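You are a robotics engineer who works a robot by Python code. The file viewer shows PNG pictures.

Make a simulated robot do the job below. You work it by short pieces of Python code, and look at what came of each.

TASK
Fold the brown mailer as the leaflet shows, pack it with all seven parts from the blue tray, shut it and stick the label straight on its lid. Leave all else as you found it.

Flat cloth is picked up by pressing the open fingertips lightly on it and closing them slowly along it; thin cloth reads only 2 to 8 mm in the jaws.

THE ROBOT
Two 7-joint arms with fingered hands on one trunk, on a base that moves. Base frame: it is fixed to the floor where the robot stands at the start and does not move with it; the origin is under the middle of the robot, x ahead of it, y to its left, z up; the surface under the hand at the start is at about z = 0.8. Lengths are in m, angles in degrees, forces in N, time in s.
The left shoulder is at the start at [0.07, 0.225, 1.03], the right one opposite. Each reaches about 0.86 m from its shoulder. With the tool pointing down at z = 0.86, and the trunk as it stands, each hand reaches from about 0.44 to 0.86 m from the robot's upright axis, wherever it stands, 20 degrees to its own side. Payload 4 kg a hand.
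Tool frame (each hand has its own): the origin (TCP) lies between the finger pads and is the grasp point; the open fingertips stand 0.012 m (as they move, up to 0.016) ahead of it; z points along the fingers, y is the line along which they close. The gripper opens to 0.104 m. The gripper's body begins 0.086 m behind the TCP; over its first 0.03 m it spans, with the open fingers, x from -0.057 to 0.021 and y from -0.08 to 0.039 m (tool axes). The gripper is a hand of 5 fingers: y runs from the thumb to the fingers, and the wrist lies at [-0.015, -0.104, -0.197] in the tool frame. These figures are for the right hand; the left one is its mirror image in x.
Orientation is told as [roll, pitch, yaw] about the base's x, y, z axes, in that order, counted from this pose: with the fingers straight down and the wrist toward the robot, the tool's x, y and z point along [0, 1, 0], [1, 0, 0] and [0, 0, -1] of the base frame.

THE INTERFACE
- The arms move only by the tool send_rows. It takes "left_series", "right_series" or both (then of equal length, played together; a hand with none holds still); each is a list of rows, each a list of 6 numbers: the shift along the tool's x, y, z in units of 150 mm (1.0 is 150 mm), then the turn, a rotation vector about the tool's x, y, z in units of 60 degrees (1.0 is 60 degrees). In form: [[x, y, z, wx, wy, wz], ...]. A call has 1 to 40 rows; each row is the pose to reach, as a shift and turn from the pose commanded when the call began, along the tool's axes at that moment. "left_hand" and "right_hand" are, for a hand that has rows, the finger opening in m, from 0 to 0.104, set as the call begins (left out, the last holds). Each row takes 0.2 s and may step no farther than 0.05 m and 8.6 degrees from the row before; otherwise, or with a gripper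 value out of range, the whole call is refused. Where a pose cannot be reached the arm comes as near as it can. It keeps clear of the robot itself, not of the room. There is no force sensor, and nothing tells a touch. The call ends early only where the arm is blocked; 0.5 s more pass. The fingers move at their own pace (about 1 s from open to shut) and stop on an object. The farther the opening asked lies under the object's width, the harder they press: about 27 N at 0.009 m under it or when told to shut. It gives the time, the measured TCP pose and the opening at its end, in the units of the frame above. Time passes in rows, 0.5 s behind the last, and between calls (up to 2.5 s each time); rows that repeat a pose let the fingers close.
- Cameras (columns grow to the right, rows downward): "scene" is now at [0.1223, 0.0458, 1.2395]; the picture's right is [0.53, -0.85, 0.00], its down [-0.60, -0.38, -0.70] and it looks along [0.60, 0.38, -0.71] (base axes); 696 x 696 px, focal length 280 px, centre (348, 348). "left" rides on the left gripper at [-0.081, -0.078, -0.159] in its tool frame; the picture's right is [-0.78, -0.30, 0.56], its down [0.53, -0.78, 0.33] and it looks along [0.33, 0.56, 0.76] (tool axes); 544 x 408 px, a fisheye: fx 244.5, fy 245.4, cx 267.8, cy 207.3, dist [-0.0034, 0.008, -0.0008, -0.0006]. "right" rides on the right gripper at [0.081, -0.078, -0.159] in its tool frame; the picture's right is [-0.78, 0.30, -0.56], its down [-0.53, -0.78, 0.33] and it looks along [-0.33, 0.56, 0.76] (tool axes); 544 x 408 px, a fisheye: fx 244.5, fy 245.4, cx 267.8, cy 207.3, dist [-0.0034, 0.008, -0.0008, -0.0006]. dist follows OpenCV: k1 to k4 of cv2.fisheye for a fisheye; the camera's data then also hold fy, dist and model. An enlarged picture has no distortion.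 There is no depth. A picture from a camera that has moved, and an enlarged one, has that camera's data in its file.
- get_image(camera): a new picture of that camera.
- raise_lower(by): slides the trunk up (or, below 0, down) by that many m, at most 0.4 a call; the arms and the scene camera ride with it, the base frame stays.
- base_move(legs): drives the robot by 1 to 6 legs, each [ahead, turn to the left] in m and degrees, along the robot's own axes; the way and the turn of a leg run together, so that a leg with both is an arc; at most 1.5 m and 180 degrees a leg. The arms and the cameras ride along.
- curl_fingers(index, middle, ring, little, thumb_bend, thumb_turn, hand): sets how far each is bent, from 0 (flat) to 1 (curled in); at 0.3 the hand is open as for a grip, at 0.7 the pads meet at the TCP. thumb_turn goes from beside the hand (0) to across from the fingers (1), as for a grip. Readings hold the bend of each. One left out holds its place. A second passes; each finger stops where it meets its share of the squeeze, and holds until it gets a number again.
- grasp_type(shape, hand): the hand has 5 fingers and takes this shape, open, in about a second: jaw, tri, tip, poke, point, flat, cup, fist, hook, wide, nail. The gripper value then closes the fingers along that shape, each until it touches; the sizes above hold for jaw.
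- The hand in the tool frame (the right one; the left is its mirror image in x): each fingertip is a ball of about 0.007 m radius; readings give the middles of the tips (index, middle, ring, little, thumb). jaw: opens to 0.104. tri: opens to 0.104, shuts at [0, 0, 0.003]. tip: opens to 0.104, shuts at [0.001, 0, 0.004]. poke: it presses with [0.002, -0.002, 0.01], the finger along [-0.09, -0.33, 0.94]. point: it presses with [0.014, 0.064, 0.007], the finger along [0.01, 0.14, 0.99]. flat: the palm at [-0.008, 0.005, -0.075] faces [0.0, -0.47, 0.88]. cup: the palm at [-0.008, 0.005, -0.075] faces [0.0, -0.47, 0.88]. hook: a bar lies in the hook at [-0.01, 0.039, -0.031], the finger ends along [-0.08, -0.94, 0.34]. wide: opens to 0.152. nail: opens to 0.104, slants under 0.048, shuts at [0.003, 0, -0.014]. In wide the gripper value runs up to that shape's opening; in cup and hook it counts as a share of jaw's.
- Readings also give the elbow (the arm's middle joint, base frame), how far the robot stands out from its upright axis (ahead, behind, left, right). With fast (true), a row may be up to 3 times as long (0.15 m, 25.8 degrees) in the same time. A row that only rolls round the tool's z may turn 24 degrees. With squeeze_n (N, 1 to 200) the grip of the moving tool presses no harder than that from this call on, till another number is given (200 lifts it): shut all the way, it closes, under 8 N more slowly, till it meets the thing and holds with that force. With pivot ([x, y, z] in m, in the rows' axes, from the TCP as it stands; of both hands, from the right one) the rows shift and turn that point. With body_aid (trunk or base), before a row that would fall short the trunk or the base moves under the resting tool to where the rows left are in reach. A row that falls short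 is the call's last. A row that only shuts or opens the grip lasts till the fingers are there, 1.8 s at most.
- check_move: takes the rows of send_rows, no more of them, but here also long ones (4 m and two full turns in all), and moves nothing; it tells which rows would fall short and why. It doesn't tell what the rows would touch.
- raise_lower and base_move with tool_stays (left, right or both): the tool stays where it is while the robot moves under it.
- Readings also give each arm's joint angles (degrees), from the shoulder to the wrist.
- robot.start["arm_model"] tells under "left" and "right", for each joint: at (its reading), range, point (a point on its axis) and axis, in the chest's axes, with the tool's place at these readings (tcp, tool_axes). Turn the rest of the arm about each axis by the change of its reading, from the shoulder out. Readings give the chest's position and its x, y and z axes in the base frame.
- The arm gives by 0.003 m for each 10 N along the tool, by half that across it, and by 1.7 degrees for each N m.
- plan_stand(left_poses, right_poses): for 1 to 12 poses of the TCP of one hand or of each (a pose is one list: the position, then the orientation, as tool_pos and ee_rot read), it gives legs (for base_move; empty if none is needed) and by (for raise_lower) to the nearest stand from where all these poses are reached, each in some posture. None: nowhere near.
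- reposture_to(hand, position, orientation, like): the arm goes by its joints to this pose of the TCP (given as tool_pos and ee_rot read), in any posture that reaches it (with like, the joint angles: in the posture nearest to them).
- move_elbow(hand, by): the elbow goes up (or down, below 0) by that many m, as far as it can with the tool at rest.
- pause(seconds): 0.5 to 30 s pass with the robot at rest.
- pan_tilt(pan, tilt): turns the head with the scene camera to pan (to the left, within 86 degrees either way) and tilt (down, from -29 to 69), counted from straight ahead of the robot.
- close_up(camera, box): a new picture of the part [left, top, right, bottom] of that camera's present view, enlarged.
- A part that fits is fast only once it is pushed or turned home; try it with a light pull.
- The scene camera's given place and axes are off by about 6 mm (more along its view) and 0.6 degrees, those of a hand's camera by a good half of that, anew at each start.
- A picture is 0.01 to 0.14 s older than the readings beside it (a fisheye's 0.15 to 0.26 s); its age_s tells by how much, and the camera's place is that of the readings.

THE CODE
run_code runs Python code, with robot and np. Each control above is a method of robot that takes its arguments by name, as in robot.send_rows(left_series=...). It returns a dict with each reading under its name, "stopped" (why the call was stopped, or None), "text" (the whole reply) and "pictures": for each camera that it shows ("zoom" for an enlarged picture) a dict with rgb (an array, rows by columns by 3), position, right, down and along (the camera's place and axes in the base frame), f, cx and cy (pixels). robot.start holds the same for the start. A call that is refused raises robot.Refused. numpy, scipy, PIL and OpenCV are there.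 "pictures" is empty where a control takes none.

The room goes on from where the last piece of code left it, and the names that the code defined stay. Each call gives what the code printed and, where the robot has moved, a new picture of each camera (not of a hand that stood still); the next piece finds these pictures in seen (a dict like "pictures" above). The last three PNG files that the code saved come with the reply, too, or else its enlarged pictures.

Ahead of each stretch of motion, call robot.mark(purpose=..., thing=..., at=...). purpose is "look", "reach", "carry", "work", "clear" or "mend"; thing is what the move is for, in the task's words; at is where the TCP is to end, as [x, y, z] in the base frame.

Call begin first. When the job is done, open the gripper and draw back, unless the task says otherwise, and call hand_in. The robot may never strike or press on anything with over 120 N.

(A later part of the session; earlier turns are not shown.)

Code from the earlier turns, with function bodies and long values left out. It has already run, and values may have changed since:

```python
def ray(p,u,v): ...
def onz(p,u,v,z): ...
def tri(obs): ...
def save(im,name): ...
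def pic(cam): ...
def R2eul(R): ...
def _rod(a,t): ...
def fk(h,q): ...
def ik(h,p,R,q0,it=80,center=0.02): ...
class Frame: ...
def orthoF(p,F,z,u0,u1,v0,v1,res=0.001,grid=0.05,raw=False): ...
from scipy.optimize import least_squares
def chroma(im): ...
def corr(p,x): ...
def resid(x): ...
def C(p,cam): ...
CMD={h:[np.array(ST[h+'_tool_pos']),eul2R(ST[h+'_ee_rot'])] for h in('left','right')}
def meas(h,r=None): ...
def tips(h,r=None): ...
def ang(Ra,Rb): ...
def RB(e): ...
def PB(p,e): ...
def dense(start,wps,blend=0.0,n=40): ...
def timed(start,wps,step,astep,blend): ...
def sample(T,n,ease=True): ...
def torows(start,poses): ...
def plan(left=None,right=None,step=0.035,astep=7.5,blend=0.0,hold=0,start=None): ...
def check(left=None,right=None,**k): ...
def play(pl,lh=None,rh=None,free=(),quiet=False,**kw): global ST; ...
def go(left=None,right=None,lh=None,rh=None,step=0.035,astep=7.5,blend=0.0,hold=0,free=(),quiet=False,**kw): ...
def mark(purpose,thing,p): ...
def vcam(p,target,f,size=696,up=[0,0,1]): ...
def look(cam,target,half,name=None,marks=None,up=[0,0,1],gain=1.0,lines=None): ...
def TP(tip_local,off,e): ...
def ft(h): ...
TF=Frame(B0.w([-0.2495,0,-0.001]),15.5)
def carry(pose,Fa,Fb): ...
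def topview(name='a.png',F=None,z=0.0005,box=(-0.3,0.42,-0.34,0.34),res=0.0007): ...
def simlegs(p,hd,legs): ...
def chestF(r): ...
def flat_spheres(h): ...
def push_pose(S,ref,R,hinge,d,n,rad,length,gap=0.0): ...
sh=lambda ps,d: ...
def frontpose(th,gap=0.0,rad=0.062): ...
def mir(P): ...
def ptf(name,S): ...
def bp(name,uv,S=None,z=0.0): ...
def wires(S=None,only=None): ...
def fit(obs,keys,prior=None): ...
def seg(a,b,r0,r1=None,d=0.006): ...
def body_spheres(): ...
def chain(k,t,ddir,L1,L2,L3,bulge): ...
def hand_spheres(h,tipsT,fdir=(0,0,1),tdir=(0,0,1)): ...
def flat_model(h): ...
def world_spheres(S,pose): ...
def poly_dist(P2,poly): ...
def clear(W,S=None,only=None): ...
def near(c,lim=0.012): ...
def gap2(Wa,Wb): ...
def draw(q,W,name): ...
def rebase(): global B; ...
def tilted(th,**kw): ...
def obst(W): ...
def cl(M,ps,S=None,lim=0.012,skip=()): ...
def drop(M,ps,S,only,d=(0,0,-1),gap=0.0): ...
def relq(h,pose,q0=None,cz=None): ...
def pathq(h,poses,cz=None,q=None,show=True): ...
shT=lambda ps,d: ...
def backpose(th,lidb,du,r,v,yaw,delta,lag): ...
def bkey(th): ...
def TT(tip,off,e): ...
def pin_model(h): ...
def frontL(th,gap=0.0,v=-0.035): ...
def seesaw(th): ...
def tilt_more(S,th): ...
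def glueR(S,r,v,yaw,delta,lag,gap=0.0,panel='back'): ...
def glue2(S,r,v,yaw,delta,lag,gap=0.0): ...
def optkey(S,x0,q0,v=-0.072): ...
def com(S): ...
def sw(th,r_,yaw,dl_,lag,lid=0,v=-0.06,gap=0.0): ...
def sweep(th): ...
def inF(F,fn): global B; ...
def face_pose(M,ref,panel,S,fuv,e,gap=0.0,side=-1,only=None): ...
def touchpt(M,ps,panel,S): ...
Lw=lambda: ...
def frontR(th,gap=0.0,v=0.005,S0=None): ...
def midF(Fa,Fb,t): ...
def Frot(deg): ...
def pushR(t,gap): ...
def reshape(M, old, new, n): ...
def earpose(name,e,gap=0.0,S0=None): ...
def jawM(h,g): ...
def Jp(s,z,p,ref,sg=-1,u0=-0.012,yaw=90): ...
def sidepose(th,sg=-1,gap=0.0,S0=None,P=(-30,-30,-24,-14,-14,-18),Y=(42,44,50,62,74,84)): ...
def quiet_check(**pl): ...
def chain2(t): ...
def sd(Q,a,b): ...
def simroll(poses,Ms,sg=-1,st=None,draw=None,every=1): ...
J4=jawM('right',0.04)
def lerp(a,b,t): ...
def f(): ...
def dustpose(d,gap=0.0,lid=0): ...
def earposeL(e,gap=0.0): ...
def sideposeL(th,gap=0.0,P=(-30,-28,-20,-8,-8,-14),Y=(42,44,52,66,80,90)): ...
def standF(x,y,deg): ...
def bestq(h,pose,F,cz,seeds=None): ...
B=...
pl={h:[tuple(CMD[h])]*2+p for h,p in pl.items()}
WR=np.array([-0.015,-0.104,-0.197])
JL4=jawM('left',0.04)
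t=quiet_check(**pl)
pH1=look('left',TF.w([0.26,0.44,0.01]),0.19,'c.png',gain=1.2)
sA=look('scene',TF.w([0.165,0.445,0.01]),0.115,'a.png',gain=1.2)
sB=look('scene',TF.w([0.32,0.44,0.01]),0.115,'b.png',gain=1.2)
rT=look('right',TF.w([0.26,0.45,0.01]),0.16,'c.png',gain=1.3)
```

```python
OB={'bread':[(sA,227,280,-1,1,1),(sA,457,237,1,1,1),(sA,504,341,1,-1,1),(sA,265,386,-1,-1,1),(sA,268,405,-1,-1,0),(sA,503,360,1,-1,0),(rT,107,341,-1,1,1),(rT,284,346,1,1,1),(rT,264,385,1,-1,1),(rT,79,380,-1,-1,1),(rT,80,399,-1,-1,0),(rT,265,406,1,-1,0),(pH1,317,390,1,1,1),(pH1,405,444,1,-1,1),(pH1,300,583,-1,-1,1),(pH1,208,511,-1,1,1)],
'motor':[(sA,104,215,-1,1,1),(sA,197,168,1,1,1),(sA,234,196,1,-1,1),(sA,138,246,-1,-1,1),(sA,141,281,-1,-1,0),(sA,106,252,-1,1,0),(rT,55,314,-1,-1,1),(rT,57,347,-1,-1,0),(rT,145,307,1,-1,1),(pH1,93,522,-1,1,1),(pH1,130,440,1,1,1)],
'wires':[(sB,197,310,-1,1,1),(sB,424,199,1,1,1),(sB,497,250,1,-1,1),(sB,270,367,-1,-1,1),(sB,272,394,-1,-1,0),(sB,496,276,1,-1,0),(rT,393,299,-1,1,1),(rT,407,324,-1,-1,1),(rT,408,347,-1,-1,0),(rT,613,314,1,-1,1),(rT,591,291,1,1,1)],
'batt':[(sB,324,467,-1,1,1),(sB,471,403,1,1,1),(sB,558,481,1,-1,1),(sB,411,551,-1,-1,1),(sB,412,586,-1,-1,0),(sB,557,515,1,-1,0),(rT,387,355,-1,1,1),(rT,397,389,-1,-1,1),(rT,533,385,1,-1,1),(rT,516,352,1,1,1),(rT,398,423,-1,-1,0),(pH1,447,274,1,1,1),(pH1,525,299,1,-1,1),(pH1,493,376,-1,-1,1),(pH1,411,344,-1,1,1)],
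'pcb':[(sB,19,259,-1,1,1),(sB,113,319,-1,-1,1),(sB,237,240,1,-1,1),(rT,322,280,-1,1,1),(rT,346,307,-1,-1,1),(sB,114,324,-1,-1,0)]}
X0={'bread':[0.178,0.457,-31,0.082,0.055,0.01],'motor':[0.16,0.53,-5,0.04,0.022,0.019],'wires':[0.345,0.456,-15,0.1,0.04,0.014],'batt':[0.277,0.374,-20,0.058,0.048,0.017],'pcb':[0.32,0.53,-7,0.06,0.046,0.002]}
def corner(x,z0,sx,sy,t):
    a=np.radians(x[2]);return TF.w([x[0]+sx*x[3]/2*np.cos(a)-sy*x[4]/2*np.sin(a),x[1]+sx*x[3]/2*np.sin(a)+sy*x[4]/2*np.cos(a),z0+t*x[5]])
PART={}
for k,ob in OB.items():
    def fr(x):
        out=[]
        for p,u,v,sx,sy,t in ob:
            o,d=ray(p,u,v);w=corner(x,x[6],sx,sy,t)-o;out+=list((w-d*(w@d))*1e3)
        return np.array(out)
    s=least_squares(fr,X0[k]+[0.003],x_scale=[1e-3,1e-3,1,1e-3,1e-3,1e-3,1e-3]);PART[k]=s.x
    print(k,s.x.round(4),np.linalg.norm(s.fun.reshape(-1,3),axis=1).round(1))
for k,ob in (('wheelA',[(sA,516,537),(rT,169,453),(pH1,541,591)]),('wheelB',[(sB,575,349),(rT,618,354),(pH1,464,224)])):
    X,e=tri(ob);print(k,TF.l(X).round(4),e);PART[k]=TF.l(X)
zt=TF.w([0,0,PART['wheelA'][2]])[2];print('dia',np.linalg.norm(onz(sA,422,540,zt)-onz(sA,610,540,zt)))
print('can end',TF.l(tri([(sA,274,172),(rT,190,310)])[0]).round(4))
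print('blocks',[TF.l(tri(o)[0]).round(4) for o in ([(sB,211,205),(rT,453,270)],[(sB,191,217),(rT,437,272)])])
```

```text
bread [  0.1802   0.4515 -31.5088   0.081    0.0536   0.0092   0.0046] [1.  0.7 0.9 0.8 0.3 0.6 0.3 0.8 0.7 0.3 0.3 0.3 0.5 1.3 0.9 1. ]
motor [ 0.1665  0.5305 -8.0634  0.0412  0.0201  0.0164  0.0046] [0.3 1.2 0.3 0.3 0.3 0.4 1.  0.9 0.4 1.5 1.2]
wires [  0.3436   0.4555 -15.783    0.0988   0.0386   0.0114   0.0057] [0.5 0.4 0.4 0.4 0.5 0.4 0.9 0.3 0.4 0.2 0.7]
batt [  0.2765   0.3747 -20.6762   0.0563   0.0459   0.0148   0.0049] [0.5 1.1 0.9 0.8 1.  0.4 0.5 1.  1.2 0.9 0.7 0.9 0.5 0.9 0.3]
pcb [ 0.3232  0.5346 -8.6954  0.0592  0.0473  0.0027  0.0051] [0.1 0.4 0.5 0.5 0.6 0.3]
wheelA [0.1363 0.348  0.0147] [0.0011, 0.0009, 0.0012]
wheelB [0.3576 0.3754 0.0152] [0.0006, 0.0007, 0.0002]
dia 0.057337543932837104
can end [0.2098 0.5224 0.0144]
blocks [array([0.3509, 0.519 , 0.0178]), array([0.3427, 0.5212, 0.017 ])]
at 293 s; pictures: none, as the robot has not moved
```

```python
mark('reach','breadboard (step closer to the table)',CMD['left'][0])
ST=robot.base_move(legs=[[0.19,0]],tool_stays='left');print(ST['stopped'],ST['robot x, y, heading'],TF.l(np.array(ST['chest position'])))
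for h in('left','right'): CMD[h]=list(meas(h));print(h,TF.l(CMD[h][0]).round(4),R2eul(TF.R.T@CMD[h][1]).round(1),np.round(ST[h+'_joint angles']))
def pw(k):
    x=PART[k]
    if k.startswith('wheel'): return [TF.w([[x[0]+0.029*np.cos(a),x[1]+0.029*np.sin(a),x[2]] for a in np.linspace(0,2*np.pi,25)])]
    return [np.array([corner(x,x[6],sx,sy,t) for sx,sy in((1,1),(1,-1),(-1,-1),(-1,1),(1,1))]) for t in (0,1)]
allp=lambda ks=None:sum([pw(k) for k in (ks or PART)],[])
q=look('left',TF.w([0.2,0.44,0.01]),0.15,'a.png',lines=allp(),gain=1.2)
q2=look('scene',B.w([0.0,0.0,0.04]),0.19,'b.png',lines=wires(),gain=1.3)
```

```text
None [0.0457, 0.2007, 15.7] [-0.2321  0.0092  0.4198]
left [0.1632 0.4513 0.1366] [ -0.1  -0.1 -31.4] [ 56. 102. -78. 113. 108. -34. -32.]
right [ 0.218  -0.2811  0.14  ] [ 0.  -8.1 49.9] [ 102.   83. -122.  117.  104.  -29.  -30.]
at 298 s; pictures: scene, right, a.png, b.png
```

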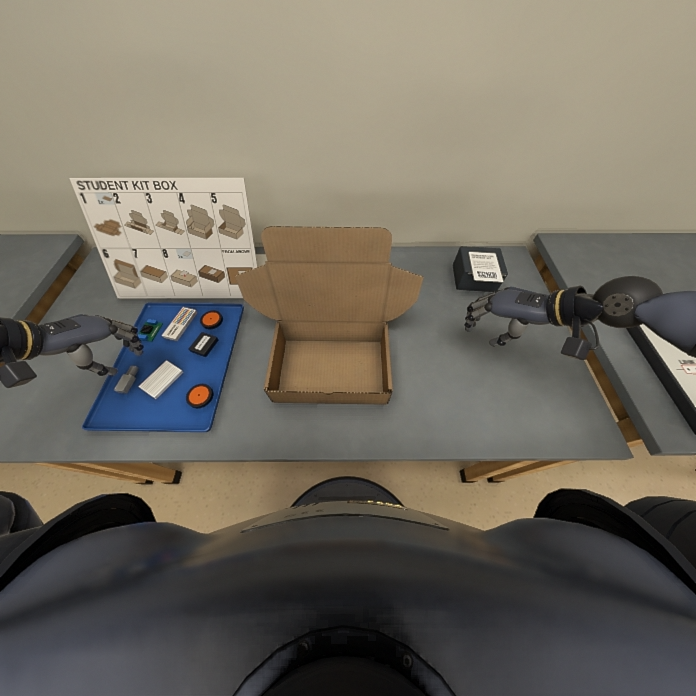

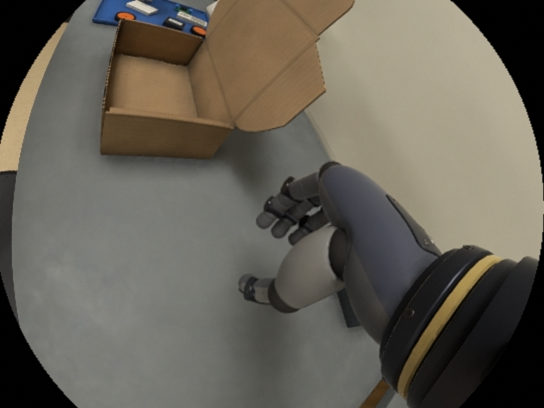

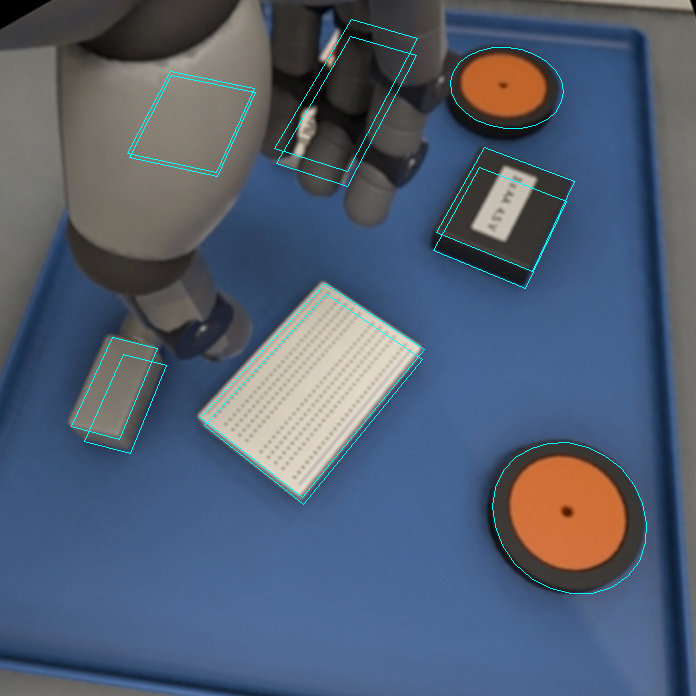

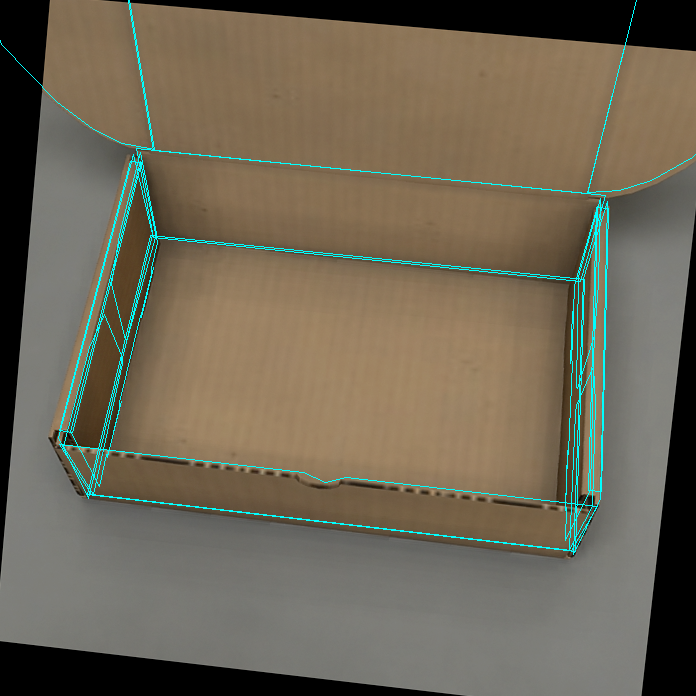

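```python
fit([(q2,52,437,'front',(-0.1645,0.131)),(q2,593,511,'front',(-0.1645,-0.131)),(q2,318,487,'front',(-0.154,0)),(q2,136,148,'back',(0.165,0.131)),(q2,604,196,'back',(0.165,-0.131)),(q2,570,556,'front',(-0.0865,-0.131))],['u','v','yaw','front','back'])
rebase()
qa=look('scene',B.w([0.0,0.125,0.01]),0.075,'a.png',gain=1.6,lines=wires(None,['floor'])[1:])
qb=look('scene',B.w([0.0,-0.125,0.01]),0.075,'b.png',gain=1.6,lines=wires(None,['floor'])[1:])
print(TF.l(B.w([0,0,0])),B.deg-TF.deg)
```

```text
{'u': -0.0017, 'v': 0.0016, 'yaw': -0.7, 'front': 86.6, 'back': 84.4} res mm [2.8 0.8 2.1 0.9 0.9 1.9]
[0.2063 0.0426 0.001 ] -1.5365589093502834
at 298 s; pictures: a.png, b.png
```

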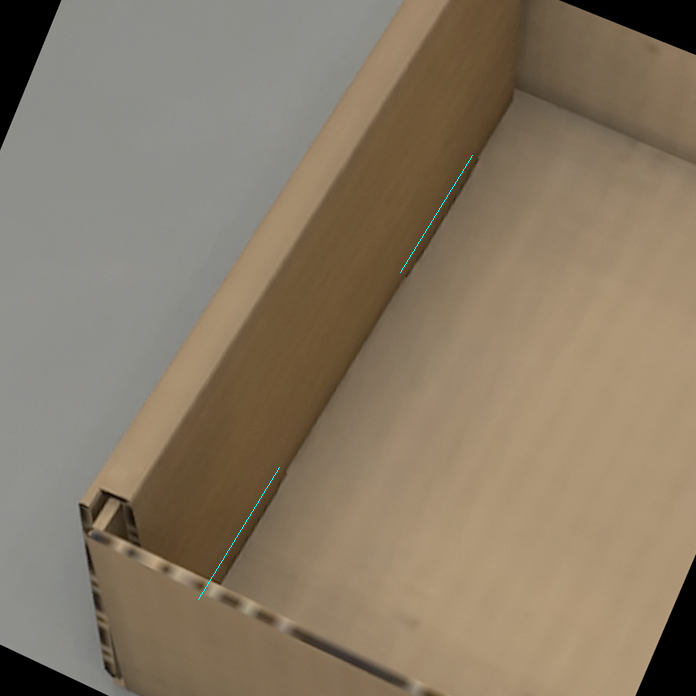

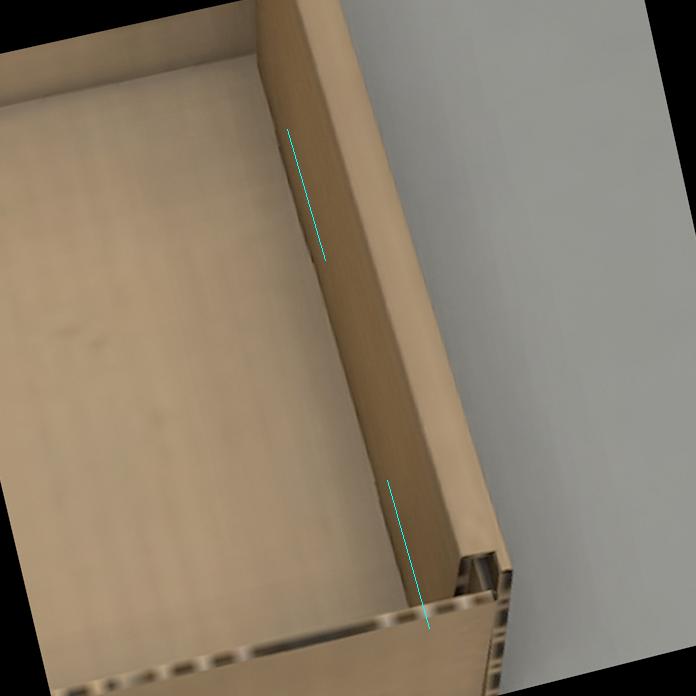

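```python
def jawM(h,g):
    y=g/2+0.0072;z=0.0035;a=np.radians(np.interp(g,[0,0.048,0.104],[-46,-32,-10]))
    T=[[0.006,y,z],[-0.011,y,z+0.0005],[-0.0275,y+0.001,z-0.004],[-0.0425,y+0.001,z-0.016],[0,-y-0.001,z-0.001]]
    if h=='left': T=[[-t[0],t[1],t[2]] for t in T]
    return hand_spheres(h,T,fdir=(0,np.sin(a),np.cos(a)),tdir=(0,-np.sin(a*0.8),np.cos(a*0.8)))
ZT=0.0047
SOL={'bread':[0.1802,0.4515,-31.5,0.082,0.055,0.0095,ZT],'motor':[0.178,0.5285,-8,0.066,0.022,0.018,ZT],'wires':[0.3436,0.4555,-15.8,0.1,0.04,0.012,ZT],'batt':[0.2765,0.3747,-20.7,0.058,0.047,0.016,ZT],'pcb':[0.3232,0.5346,-8.7,0.06,0.047,0.014,ZT],'wheelA':[0.1363,0.348,0,0.058,0.058,0.011,ZT],'wheelB':[0.3576,0.3754,0,0.058,0.058,0.011,ZT]}
def partclear(M,ps,lim=0.012,skip=()):
    W=world_spheres(M,ps);L=TF.l(W[:,:3]);out={}
    for k,x in SOL.items():
        a=np.radians(x[2]);d=L[:,:2]-x[:2];lx=d@[np.cos(a),np.sin(a)];ly=d@[-np.sin(a),np.cos(a)];dz=np.maximum(0,L[:,2]-x[6]-x[5])
        dh=np.maximum(0,np.hypot(lx,ly)-x[3]/2) if k.startswith('wheel') else np.hypot(np.maximum(0,abs(lx)-x[3]/2),np.maximum(0,abs(ly)-x[4]/2))
        out[k]=(np.hypot(dh,dz)-W[:,3]).min()
    rim=np.minimum(np.minimum(abs(L[:,0]-0.06),abs(L[:,0]-0.408)),np.minimum(abs(L[:,1]-0.303),abs(L[:,1]-0.576)))
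    ins=(L[:,0]>0.04)&(L[:,0]<0.43)&(L[:,1]>0.28)&(L[:,1]<0.6)
    if ins.any(): out['rim']=(np.hypot(np.maximum(0,rim-0.004),np.maximum(0,L[:,2]-0.016))-W[:,3])[ins].min()
    out['leaflet']=obst(W)['leaflet'];c=clear(W);c.pop('table');out.update(c)
    return near({k:v for k,v in out.items() if k not in skip},lim)
def TP_(p,yaw,xo=0.0,pitch=0): return TT(p,[xo,0,0],[0,pitch,yaw])
def upz(ps,dz): return (ps[0]+[0,0,dz],ps[1])
def pathclear(M,P,skip=()):
    o={}
    for p in P:
        for k,v in partclear(M,p,skip=skip).items(): o[k]=min(o.get(k,99),v)
    return o
def inbox(u,v): return TF.l(B.w([u,v,0]))[:2]
BY=B.deg-TF.deg
Gp=TP_([0.1802,0.4515,0.0145],-31.5,0.005);M=jawM('left',0.1)
print(partclear(M,Gp))
Pp=TP_([*inbox(0.003,-0.076),0.0145-ZT+0.0028],BY,0.005)
print(partclear(M,Pp,0.02))
CW=[upz(Gp,0.05),TP_([0.17,0.36,0.125],-26),TP_([*inbox(-0.005,-0.03),0.125],-6),upz(Pp,0.07),Pp]
p1=plan(left=[upz(Gp,0.05),Gp],step=0.03,blend=0.01);p2=plan(left=CW,step=0.045,blend=0.025,start={'left':Gp})
print(pathclear(jawM('left',0.082),p2['left'],('bread',)))
o=pathq('left',p1['left']+p2['left'],show=False);print(np.array([x[0] for x in o[::3]]+[o[-1][0]]).round().astype(int),max(x[1] for x in o))
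print(len(p2['left']),quiet_check(left=p1['left']+p2['left']))
```

```text
{'bread': 8}
{'floor': -3, 'front': 19, 'back': 8}
{'back': 10, 'floor': -3}
[[ 55 101 -79 113 108 -32 -33]
 [ 49  94 -82 107 107 -25 -35]
 [ 42  89 -81 102 110 -19 -41]
 [ 43  96 -72 118  86 -26  -8]
 [ 45  86 -66 134  51 -46  39]
 [ 48  59 -67 137  34 -76  60]
 [ 56  31 -77 129  27 -96  76]
 [ 57  13 -88 110  21 -96  90]
 [ 52  13 -91 105  15 -90  90]] 7.373591299125465e-16
17 every row is in reach
at 298 s; pictures: scene
```

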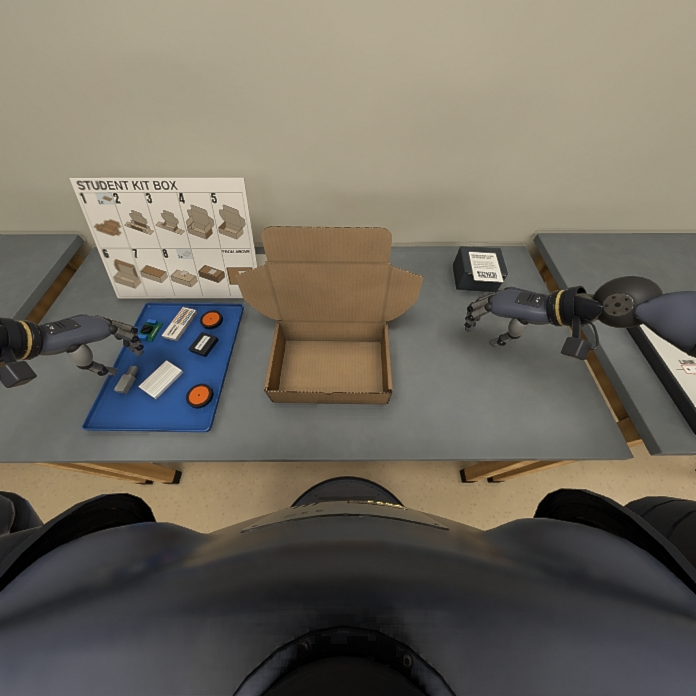

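```python
mark('reach','breadboard',Gp[0])
play(p1,lh=0.1);print(TF.l(tips('left')).round(4))
go(left=[Gp],lh=0.0,squeeze_n=15);print(TF.l(tips('left')).round(4),ST['left_bend'])
q=look('left',TF.w([0.18,0.45,0.01]),0.08,'a.png',lines=allp(['bread']),gain=1.2)
```

```text
left at [-0.0393  0.4026  0.0143] err mm [ 0.3 -1.1  0.8] deg 0.7 gap 0.0958 q [ 47  89 -86 102 110 -18 -41] chest 1.219
[[0.2219 0.4117 0.0117]
 [0.2319 0.4274 0.0128]
 [0.2418 0.4396 0.0145]
 [0.2456 0.4544 0.0331]
 [0.1294 0.4751 0.0127]]
left at [-0.038   0.4028  0.0154] err mm [ 1.6 -0.9  1.9] deg 0.5 gap 0.0876 q [ 47  89 -86 102 110 -18 -41] chest 1.219
[[0.2184 0.4171 0.0101]
 [0.2302 0.4272 0.0138]
 [0.2356 0.4447 0.0159]
 [0.2351 0.4619 0.0292]
 [0.1371 0.4717 0.0124]] [0.35, 0.34, 0.38, 0.47, 0.4, 0.98]
at 300 s; pictures: scene, left, a.png
```

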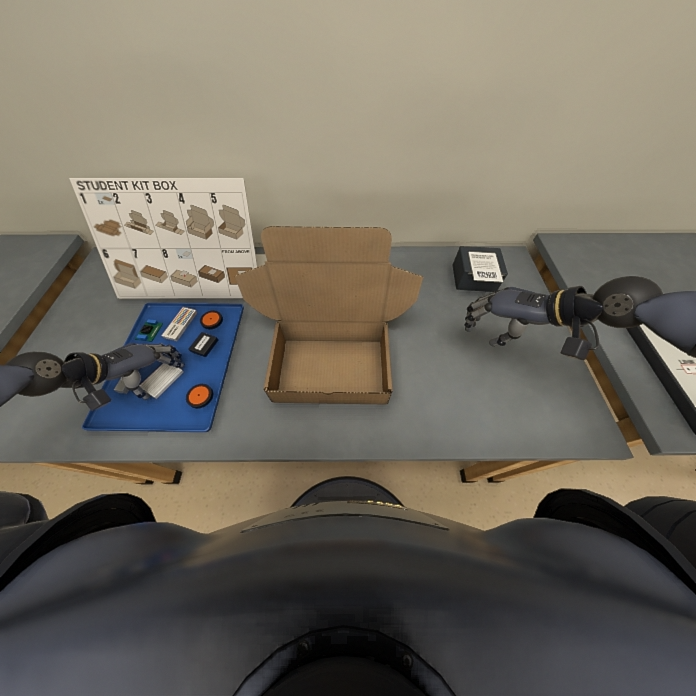

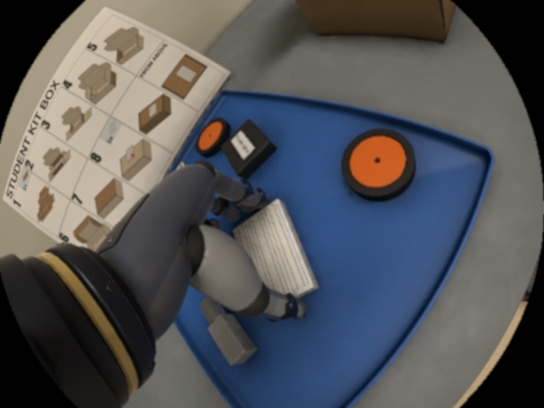

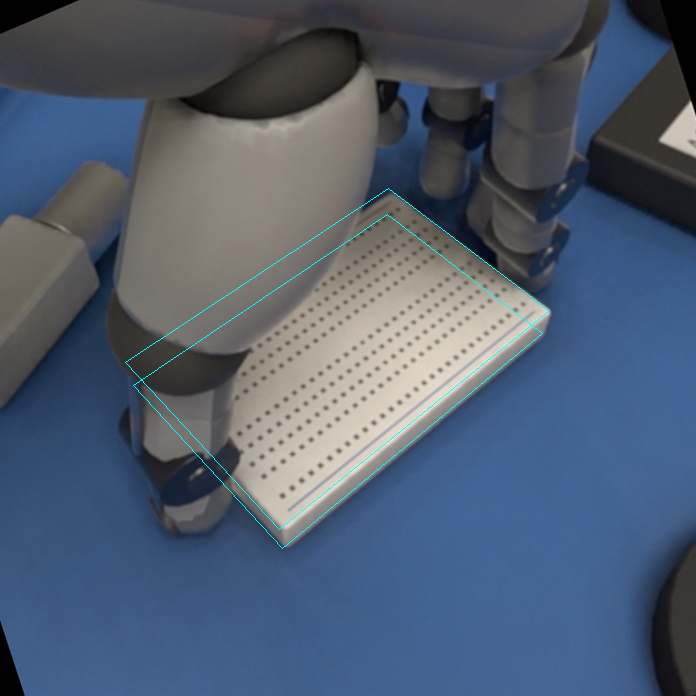

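```python
mark('carry','breadboard',Pp[0])
play({'left':[upz(Gp,d) for d in (0.002,0.004,0.01,0.022,0.04)]});print(TF.l(tips('left')).round(4),ST['left_bend'])
q=look('left',TF.w([0.18,0.45,0.045]),0.08,'a.png',gain=1.2)
q=look('scene',TF.w([0.18,0.45,0.04]),0.08,'b.png',gain=1.2)
```

```text
left at [-0.039   0.4024  0.0517] err mm [ 0.6 -1.4 -1.8] deg 0.2 gap 0.0827 q [ 49  93 -83 106 106 -23 -35] chest 1.220
[[0.2191 0.4136 0.048 ]
 [0.2257 0.4297 0.049 ]
 [0.2312 0.4451 0.0526]
 [0.2413 0.4577 0.0667]
 [0.1408 0.4675 0.0496]] [0.35, 0.38, 0.41, 0.4, 0.43, 0.99]
at 302 s; pictures: scene, left, a.png, b.png
```

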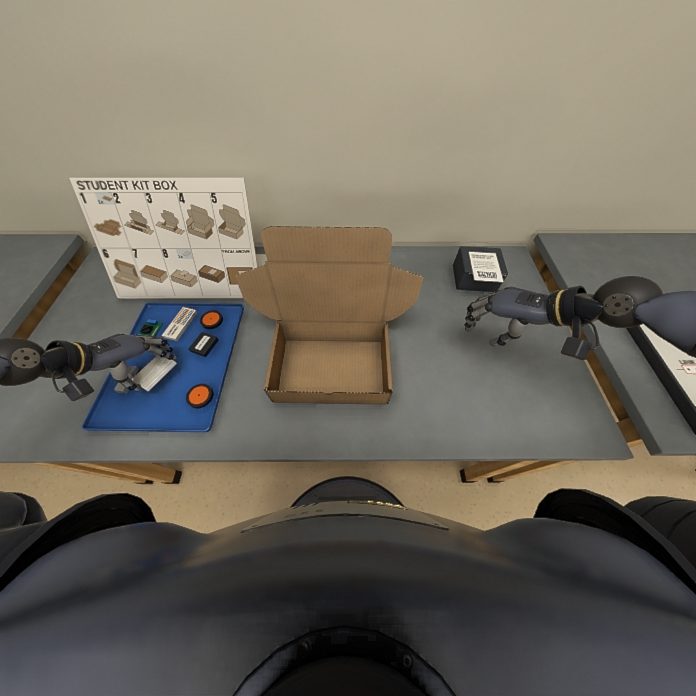

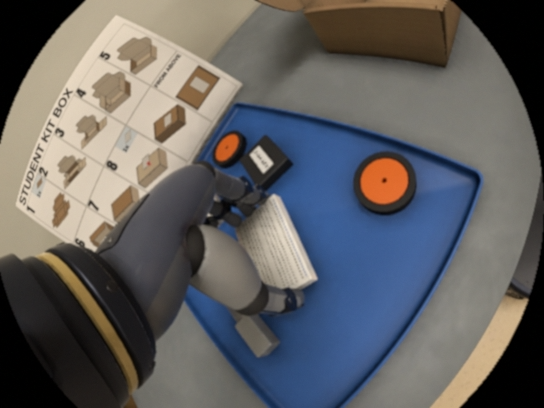

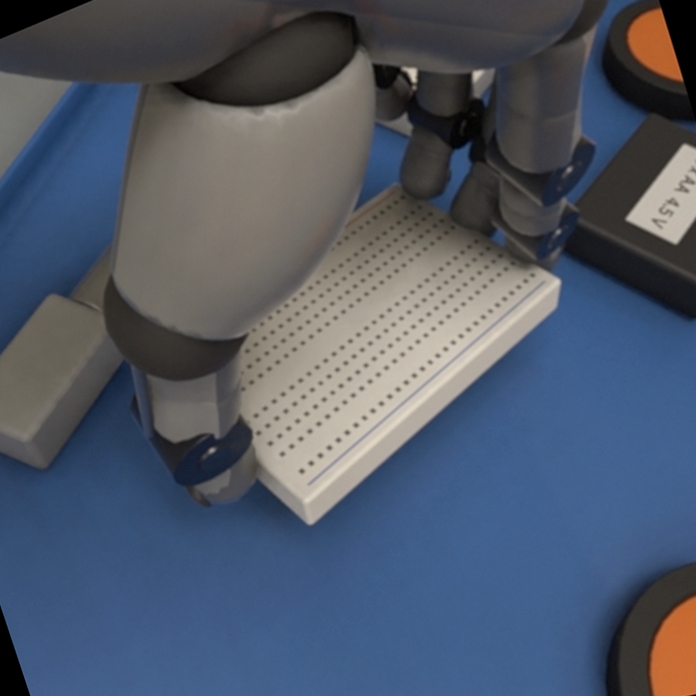

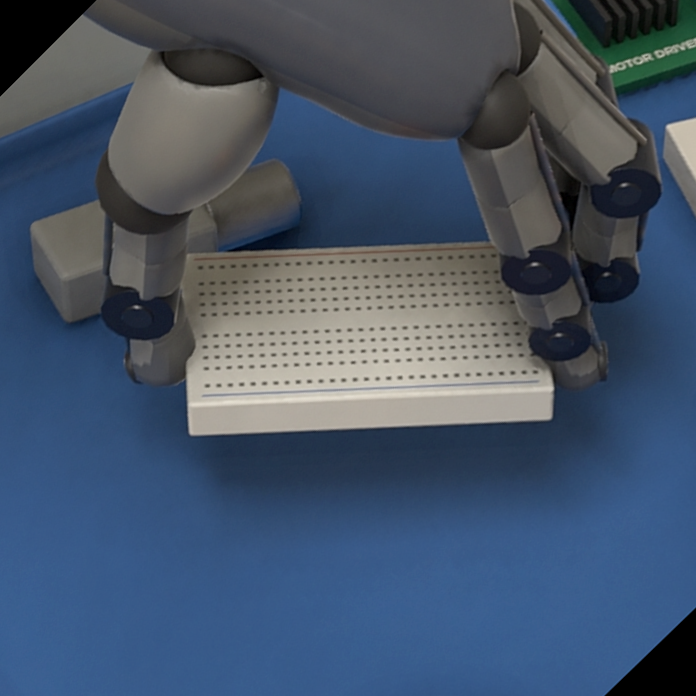

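```python
Pp=TP_([*inbox(0.001,-0.076),0.0158],BY,0.005)
CW=[TP_([0.17,0.35,0.125],-26),TP_([*inbox(-0.005,-0.03),0.125],-6),upz(Pp,0.07),Pp]
p2=plan(left=CW,step=0.042,blend=0.025)
print(pathclear(jawM('left',0.082),p2['left'],('bread',)),min(TF.l(p[0])[2] for p in p2['left'] if 0.09<B.l(p[0])[1]<0.175))
if 'every row is in reach' in quiet_check(**p2):
    play(p2);print(B.l(tips('left')).round(4))
    q=look('left',B.w([0,-0.07,0.01]),0.1,'a.png',gain=1.3)
```

```text
{'floor': 0} 0.1250000000000003
left at [ 0.0039 -0.0835  0.0166] err mm [ 2.9 -2.5  1.8] deg 0.4 gap 0.0823 q [ 52  13 -90 105  14 -91  89] chest 1.220
[[ 0.054  -0.0896  0.0118]
 [ 0.0529 -0.0726  0.0132]
 [ 0.0495 -0.0559  0.0182]
 [ 0.0515 -0.0407  0.0311]
 [-0.039  -0.0837  0.0133]]
at 306 s; pictures: scene, left, a.png
```

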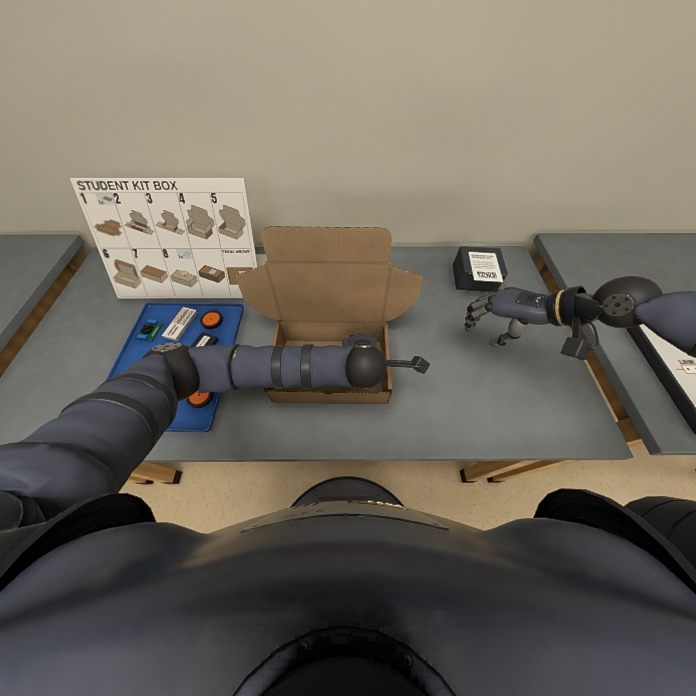

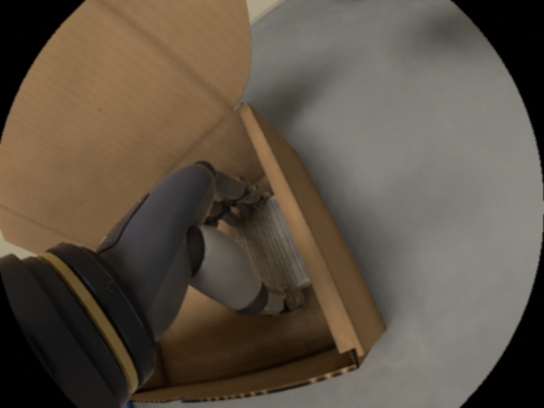

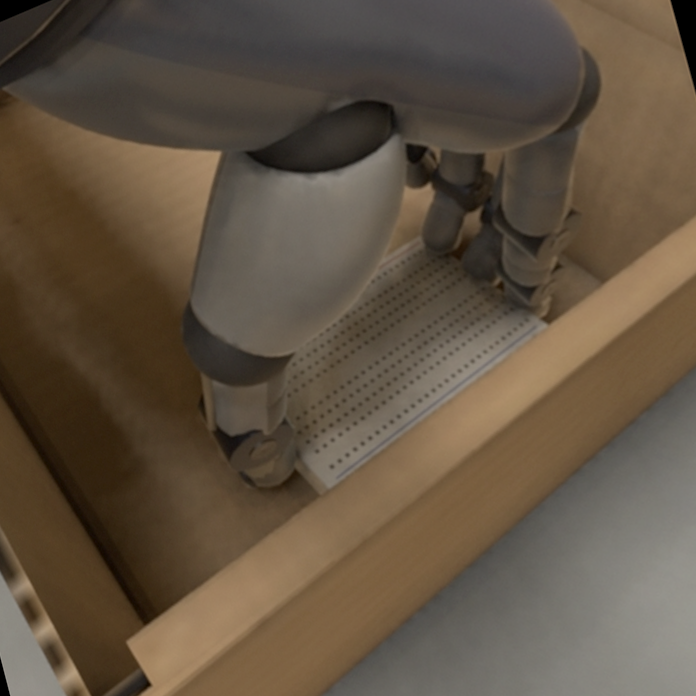

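```python
def release_rows(n=2,dz=-0.002): return [upz(CMD['left'],dz)]*n
def putin(k,u,v,yaw,z0=0.0017): SOL[k][:3]=[*inbox(u,v),BY+yaw];SOL[k][6]=z0
putin('bread',0.007,-0.0785,0)
Gp=TP_([0.1363,0.348,0.016],-10,0.0025);M=jawM('left',0.098);print(partclear(M,Gp))
c=tuple(CMD['left'])
TW=[upz(c,0.075),TP_([*inbox(-0.01,0.0),0.125],-5),TP_([0.15,0.29,0.12],-10),upz(Gp,0.05),Gp]
p1=plan(left=TW,step=0.045,blend=0.025);p1['left']=release_rows()+p1['left']
print(pathclear(M,p1['left']))
if 'every row is in reach' in quiet_check(**p1):
    mark('reach','wheel',Gp[0])
    play(p1,lh=0.098);print(TF.l(tips('left')).round(4))
    go(left=[Gp],lh=0.0,squeeze_n=15);print(TF.l(tips('left')).round(4),ST['left_bend'])
    q=look('left',TF.w([0.136,0.348,0.01]),0.07,'a.png',lines=allp(['wheelA']),gain=1.2)
    q2=look('scene',B.w([0.0,0.0,0.02]),0.17,'b.png',lines=wires(None,['front','back','floor']),gain=1.3)
```

```text
{'rim': 8}
{'bread': 1, 'floor': -2, 'back': 10, 'rim': 8}
left at [-0.0779  0.2993  0.0164] err mm [ 0.7 -1.6  1.4] deg 0.5 gap 0.0954 q [ 38  87 -85 127  12 -35  73] chest 1.220
[[0.1903 0.3287 0.0137]
 [0.1942 0.3445 0.014 ]
 [0.1965 0.3621 0.0182]
 [0.1985 0.3773 0.0352]
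 [0.0803 0.3534 0.0147]]
left at [-0.077   0.2984  0.0151] err mm [ 1.6 -2.6  0.1] deg 0.5 gap 0.0814 q [ 38  87 -85 127  12 -35  73] chest 1.221
[[0.1809 0.3293 0.0119]
 [0.1909 0.3442 0.0124]
 [0.1924 0.3611 0.0169]
 [0.1956 0.3752 0.0327]
 [0.0898 0.3518 0.0132]] [0.41, 0.36, 0.38, 0.36, 0.39, 0.98]
at 310 s; pictures: scene, left, a.png, b.png
```

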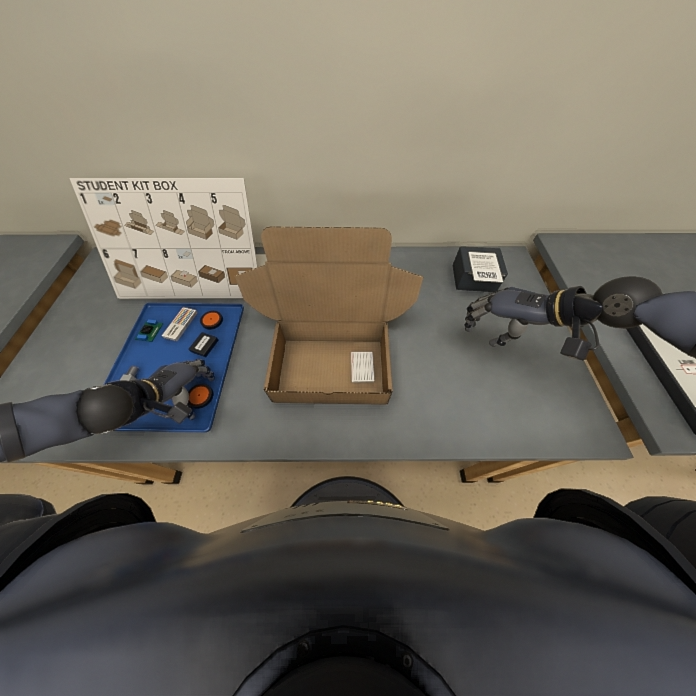

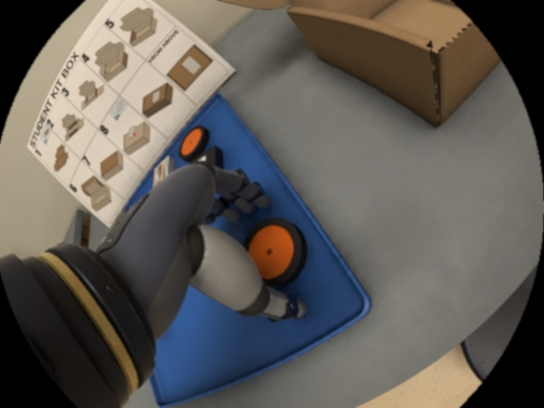

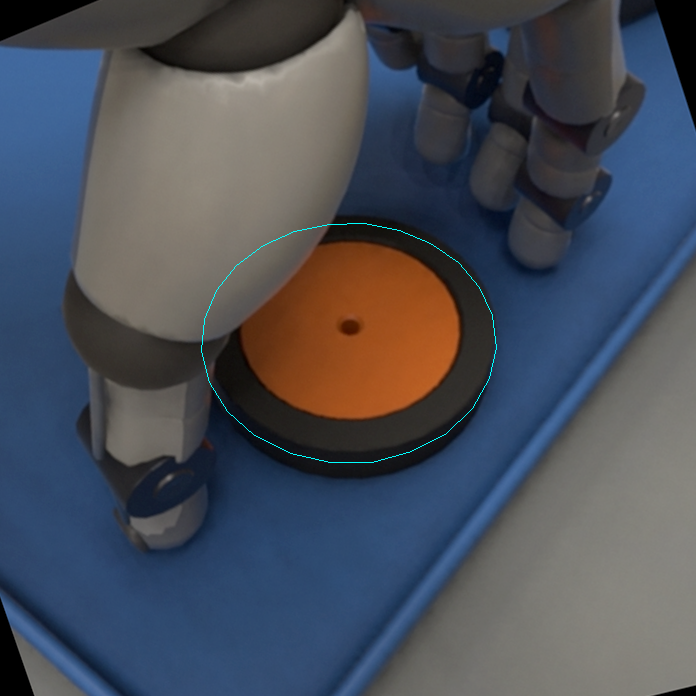

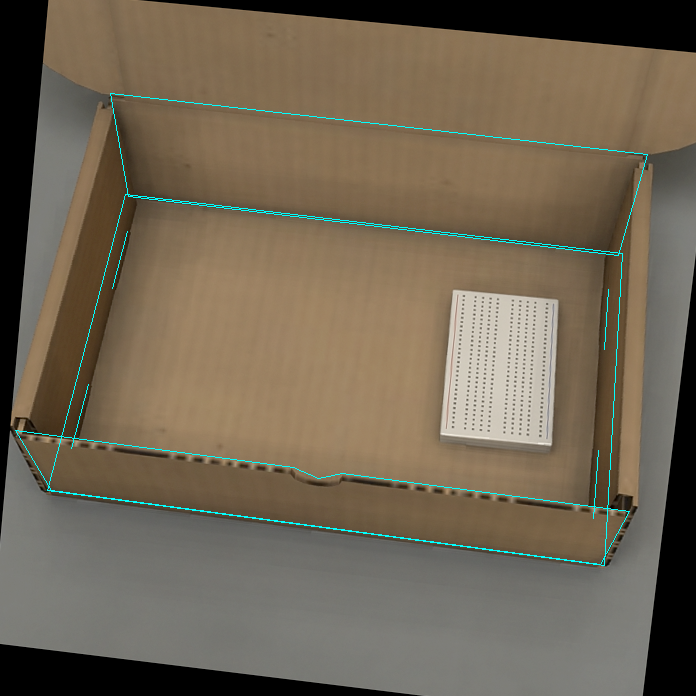

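```python
Gp2=sh(upz(Gp,0.0022),[-0.001,0.002,0])
go(left=[Gp2],lh=0.0,hold=2);print(TF.l(tips('left')).round(4),ST['left_bend'])
q=look('left',TF.w([0.136,0.348,0.01]),0.07,'a.png',lines=allp(['wheelA']),gain=1.2)
```

```text
left at [-0.0784  0.3019  0.0162] err mm [ 1.2 -1.1 -1. ] deg 0.2 gap 0.0565 q [ 39  88 -85 127  13 -35  72] chest 1.221
[[0.1677 0.3348 0.0131]
 [0.1728 0.3508 0.0138]
 [0.1745 0.3677 0.0164]
 [0.1758 0.3819 0.029 ]
 [0.1004 0.3527 0.0147]] [0.5, 0.48, 0.5, 0.52, 0.47, 1.0]
at 311 s; pictures: scene, left, a.png
```

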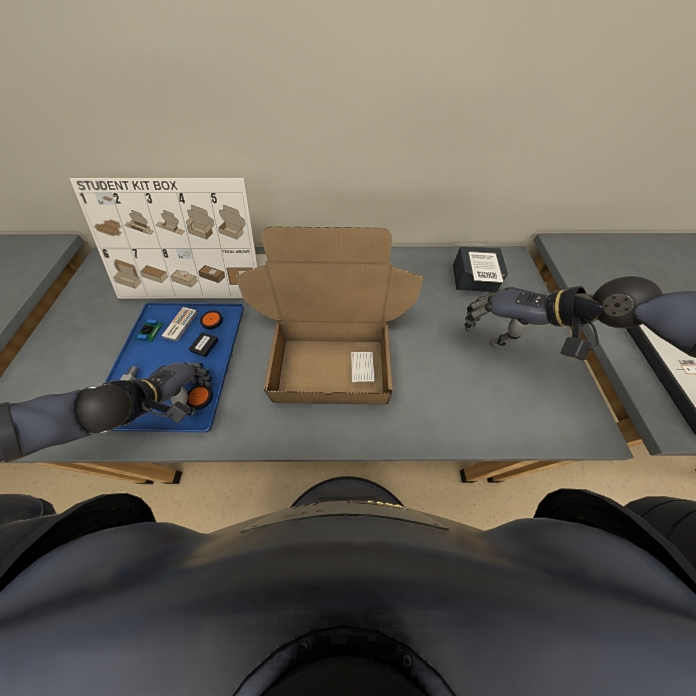

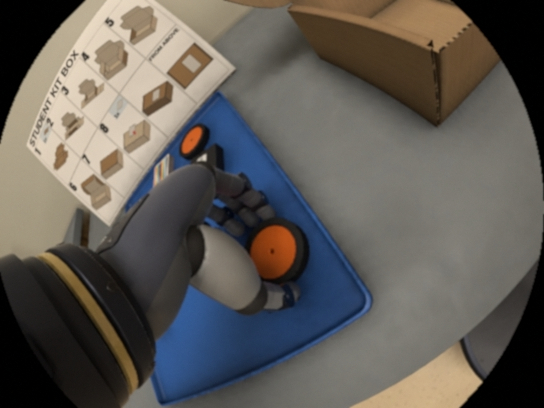

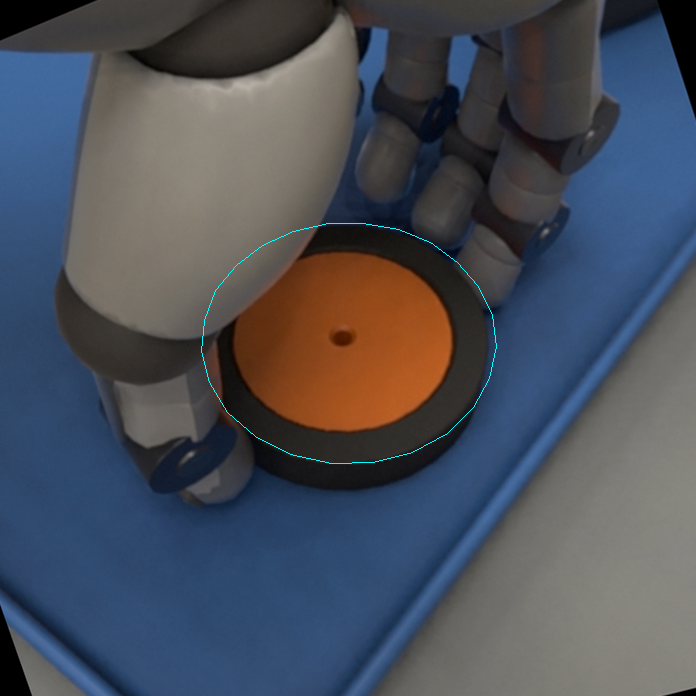

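```python
def lift(h=0.035):
    c=tuple(CMD['left']);play({'left':[upz(c,d) for d in (0.003,0.009,0.02,h)]});return ST['left_finger_gap']
Pp=TP_([*inbox(0.0,-0.012),0.0155],BY-4,0.0025)
mark('carry','wheel',Pp[0])
g=lift()
if g>0.05:
    CW=[TP_([0.15,0.28,0.12],-9),TP_([*inbox(-0.005,0.03),0.122],-6),upz(Pp,0.07),Pp]
    p2=plan(left=CW,step=0.042,blend=0.025);print(pathclear(jawM('left',0.058),p2['left'],('wheelA',)),partclear(jawM('left',0.08),Pp))
    if 'every row is in reach' in quiet_check(**p2):
        play(p2);print(B.l(tips('left')).round(4))
        q=look('left',B.w([0,-0.012,0.01]),0.09,'a.png',gain=1.3)
M=jawM('left',0.074)
for yaw,xo in ((-20.7,0.005),(69.3,0.005),(69.3,0.01)):
    print(yaw,partclear(jawM('left',0.074 if yaw<0 else 0.064),TP_([0.2765,0.3747,0.018],yaw,xo),0.02))
for yaw in (-20,0,30,50,70): print('wB',yaw,partclear(jawM('left',0.074),TP_([0.3576,0.3754,0.017],yaw,0.0025),0.02))
```

```text
left at [-0.0773  0.3025  0.0527] err mm [ 2.3 -0.5  0.5] deg 0.2 gap 0.0486 q [ 41  92 -82 132  22 -36  66] chest 1.221
-20.7 {'batt': 7, 'wheelB': -4}
69.3 {'batt': 7, 'rim': 19, 'duL': 6}
69.3 {'batt': 7, 'rim': 18, 'duL': 7}
wB -20 {'batt': -4, 'wheelB': 8, 'rim': -7, 'leaflet': -10}
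wB 0 {'wires': 12, 'batt': -4, 'wheelB': 8, 'rim': -6, 'leaflet': -8}
wB 30 {'wires': -3, 'batt': 11, 'wheelB': 8, 'rim': -4, 'leaflet': 1, 'duL': -1}
wB 50 {'wires': -5, 'wheelB': 8, 'rim': 3, 'leaflet': 12}
wB 70 {'wires': -1, 'wheelB': 8, 'rim': 15, 'leaflet': -14, 'duL': 1}
at 312 s; pictures: scene, left
```

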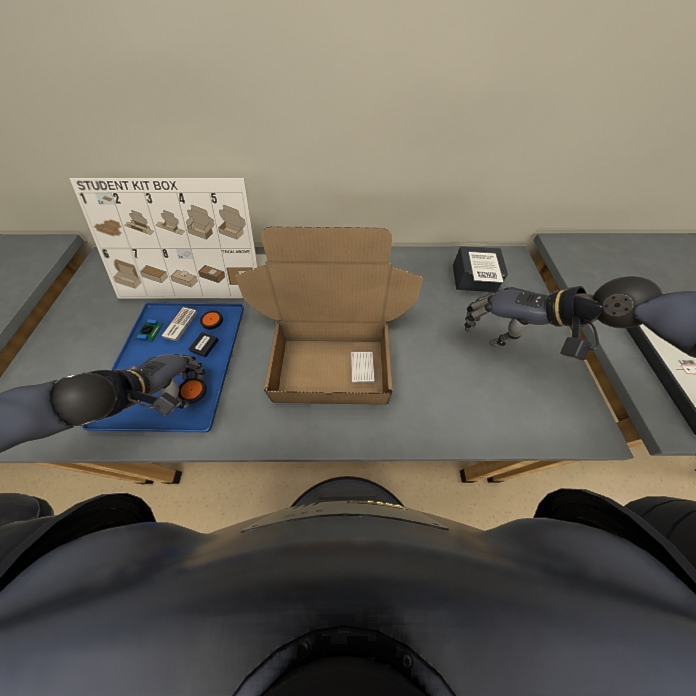

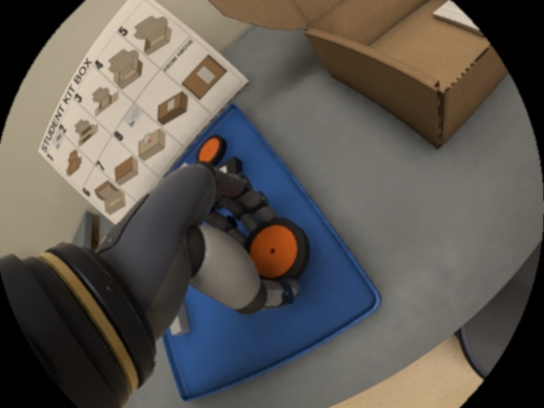

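```python
print(TF.l(tips('left')).round(4),ST['left_bend'])
q=look('left',TF.w([0.136,0.348,0.045]),0.06,'a.png',gain=1.3)
q=look('scene',TF.w([0.136,0.348,0.045]),0.06,'b.png',gain=1.3)
```

```text
[[0.1676 0.3357 0.05  ]
 [0.1706 0.3535 0.0496]
 [0.1669 0.3689 0.0539]
 [0.1711 0.3829 0.0656]
 [0.1036 0.3524 0.0515]] [0.51, 0.51, 0.57, 0.57, 0.53, 1.0]
at 312 s; pictures: a.png, b.png
```

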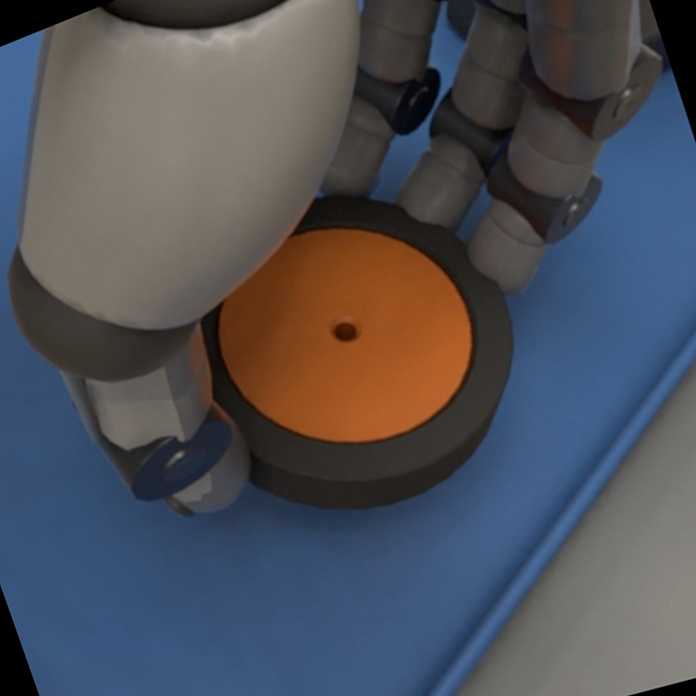

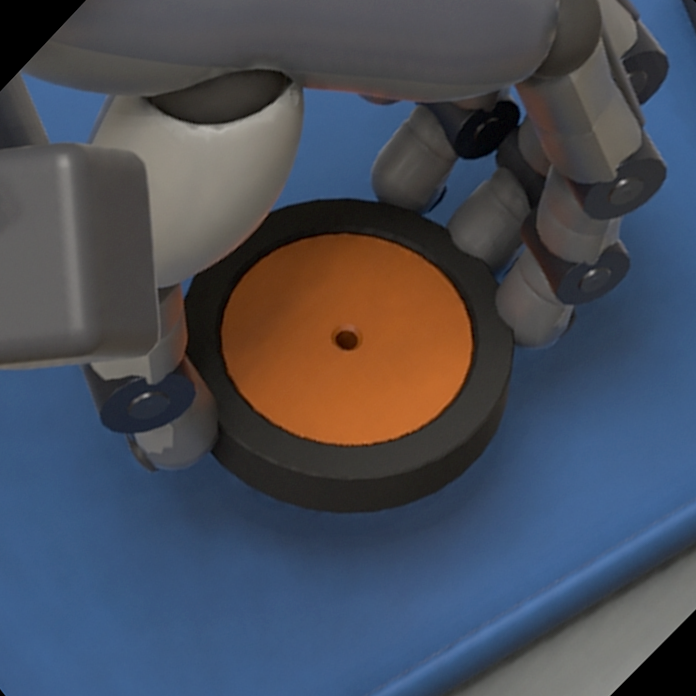

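```python
import inspect
CW=[TP_([0.15,0.28,0.12],-9),TP_([*inbox(-0.005,0.03),0.122],-6),upz(Pp,0.07),Pp]
pl=plan(left=CW,step=0.042,blend=0.025)
print(len(pl['left']),quiet_check(**pl))
print(pathclear(jawM('left',0.05),pl['left'][2:],skip=('wheelA',)))
print([np.round(TF.l(p[0]),3) for p in pl['left']])
s=pic('scene');save(s['rgb'],'s.png')
l=pic('left');save(l['rgb'],'l.png')
```

```text
13 every row is in reach
{'floor': 0}
[array([0.138, 0.335, 0.066]), array([0.143, 0.309, 0.091]), array([0.15 , 0.282, 0.114]), array([0.158, 0.248, 0.12 ]), array([0.167, 0.213, 0.121]), array([0.176, 0.177, 0.121]), array([0.185, 0.142, 0.121]), array([0.193, 0.107, 0.122]), array([0.201, 0.072, 0.117]), array([0.205, 0.043, 0.097]), array([0.206, 0.028, 0.064]), array([0.206, 0.028, 0.034]), array([0.206, 0.028, 0.015])]
at 312 s; pictures: scene, s.png, l.png
```

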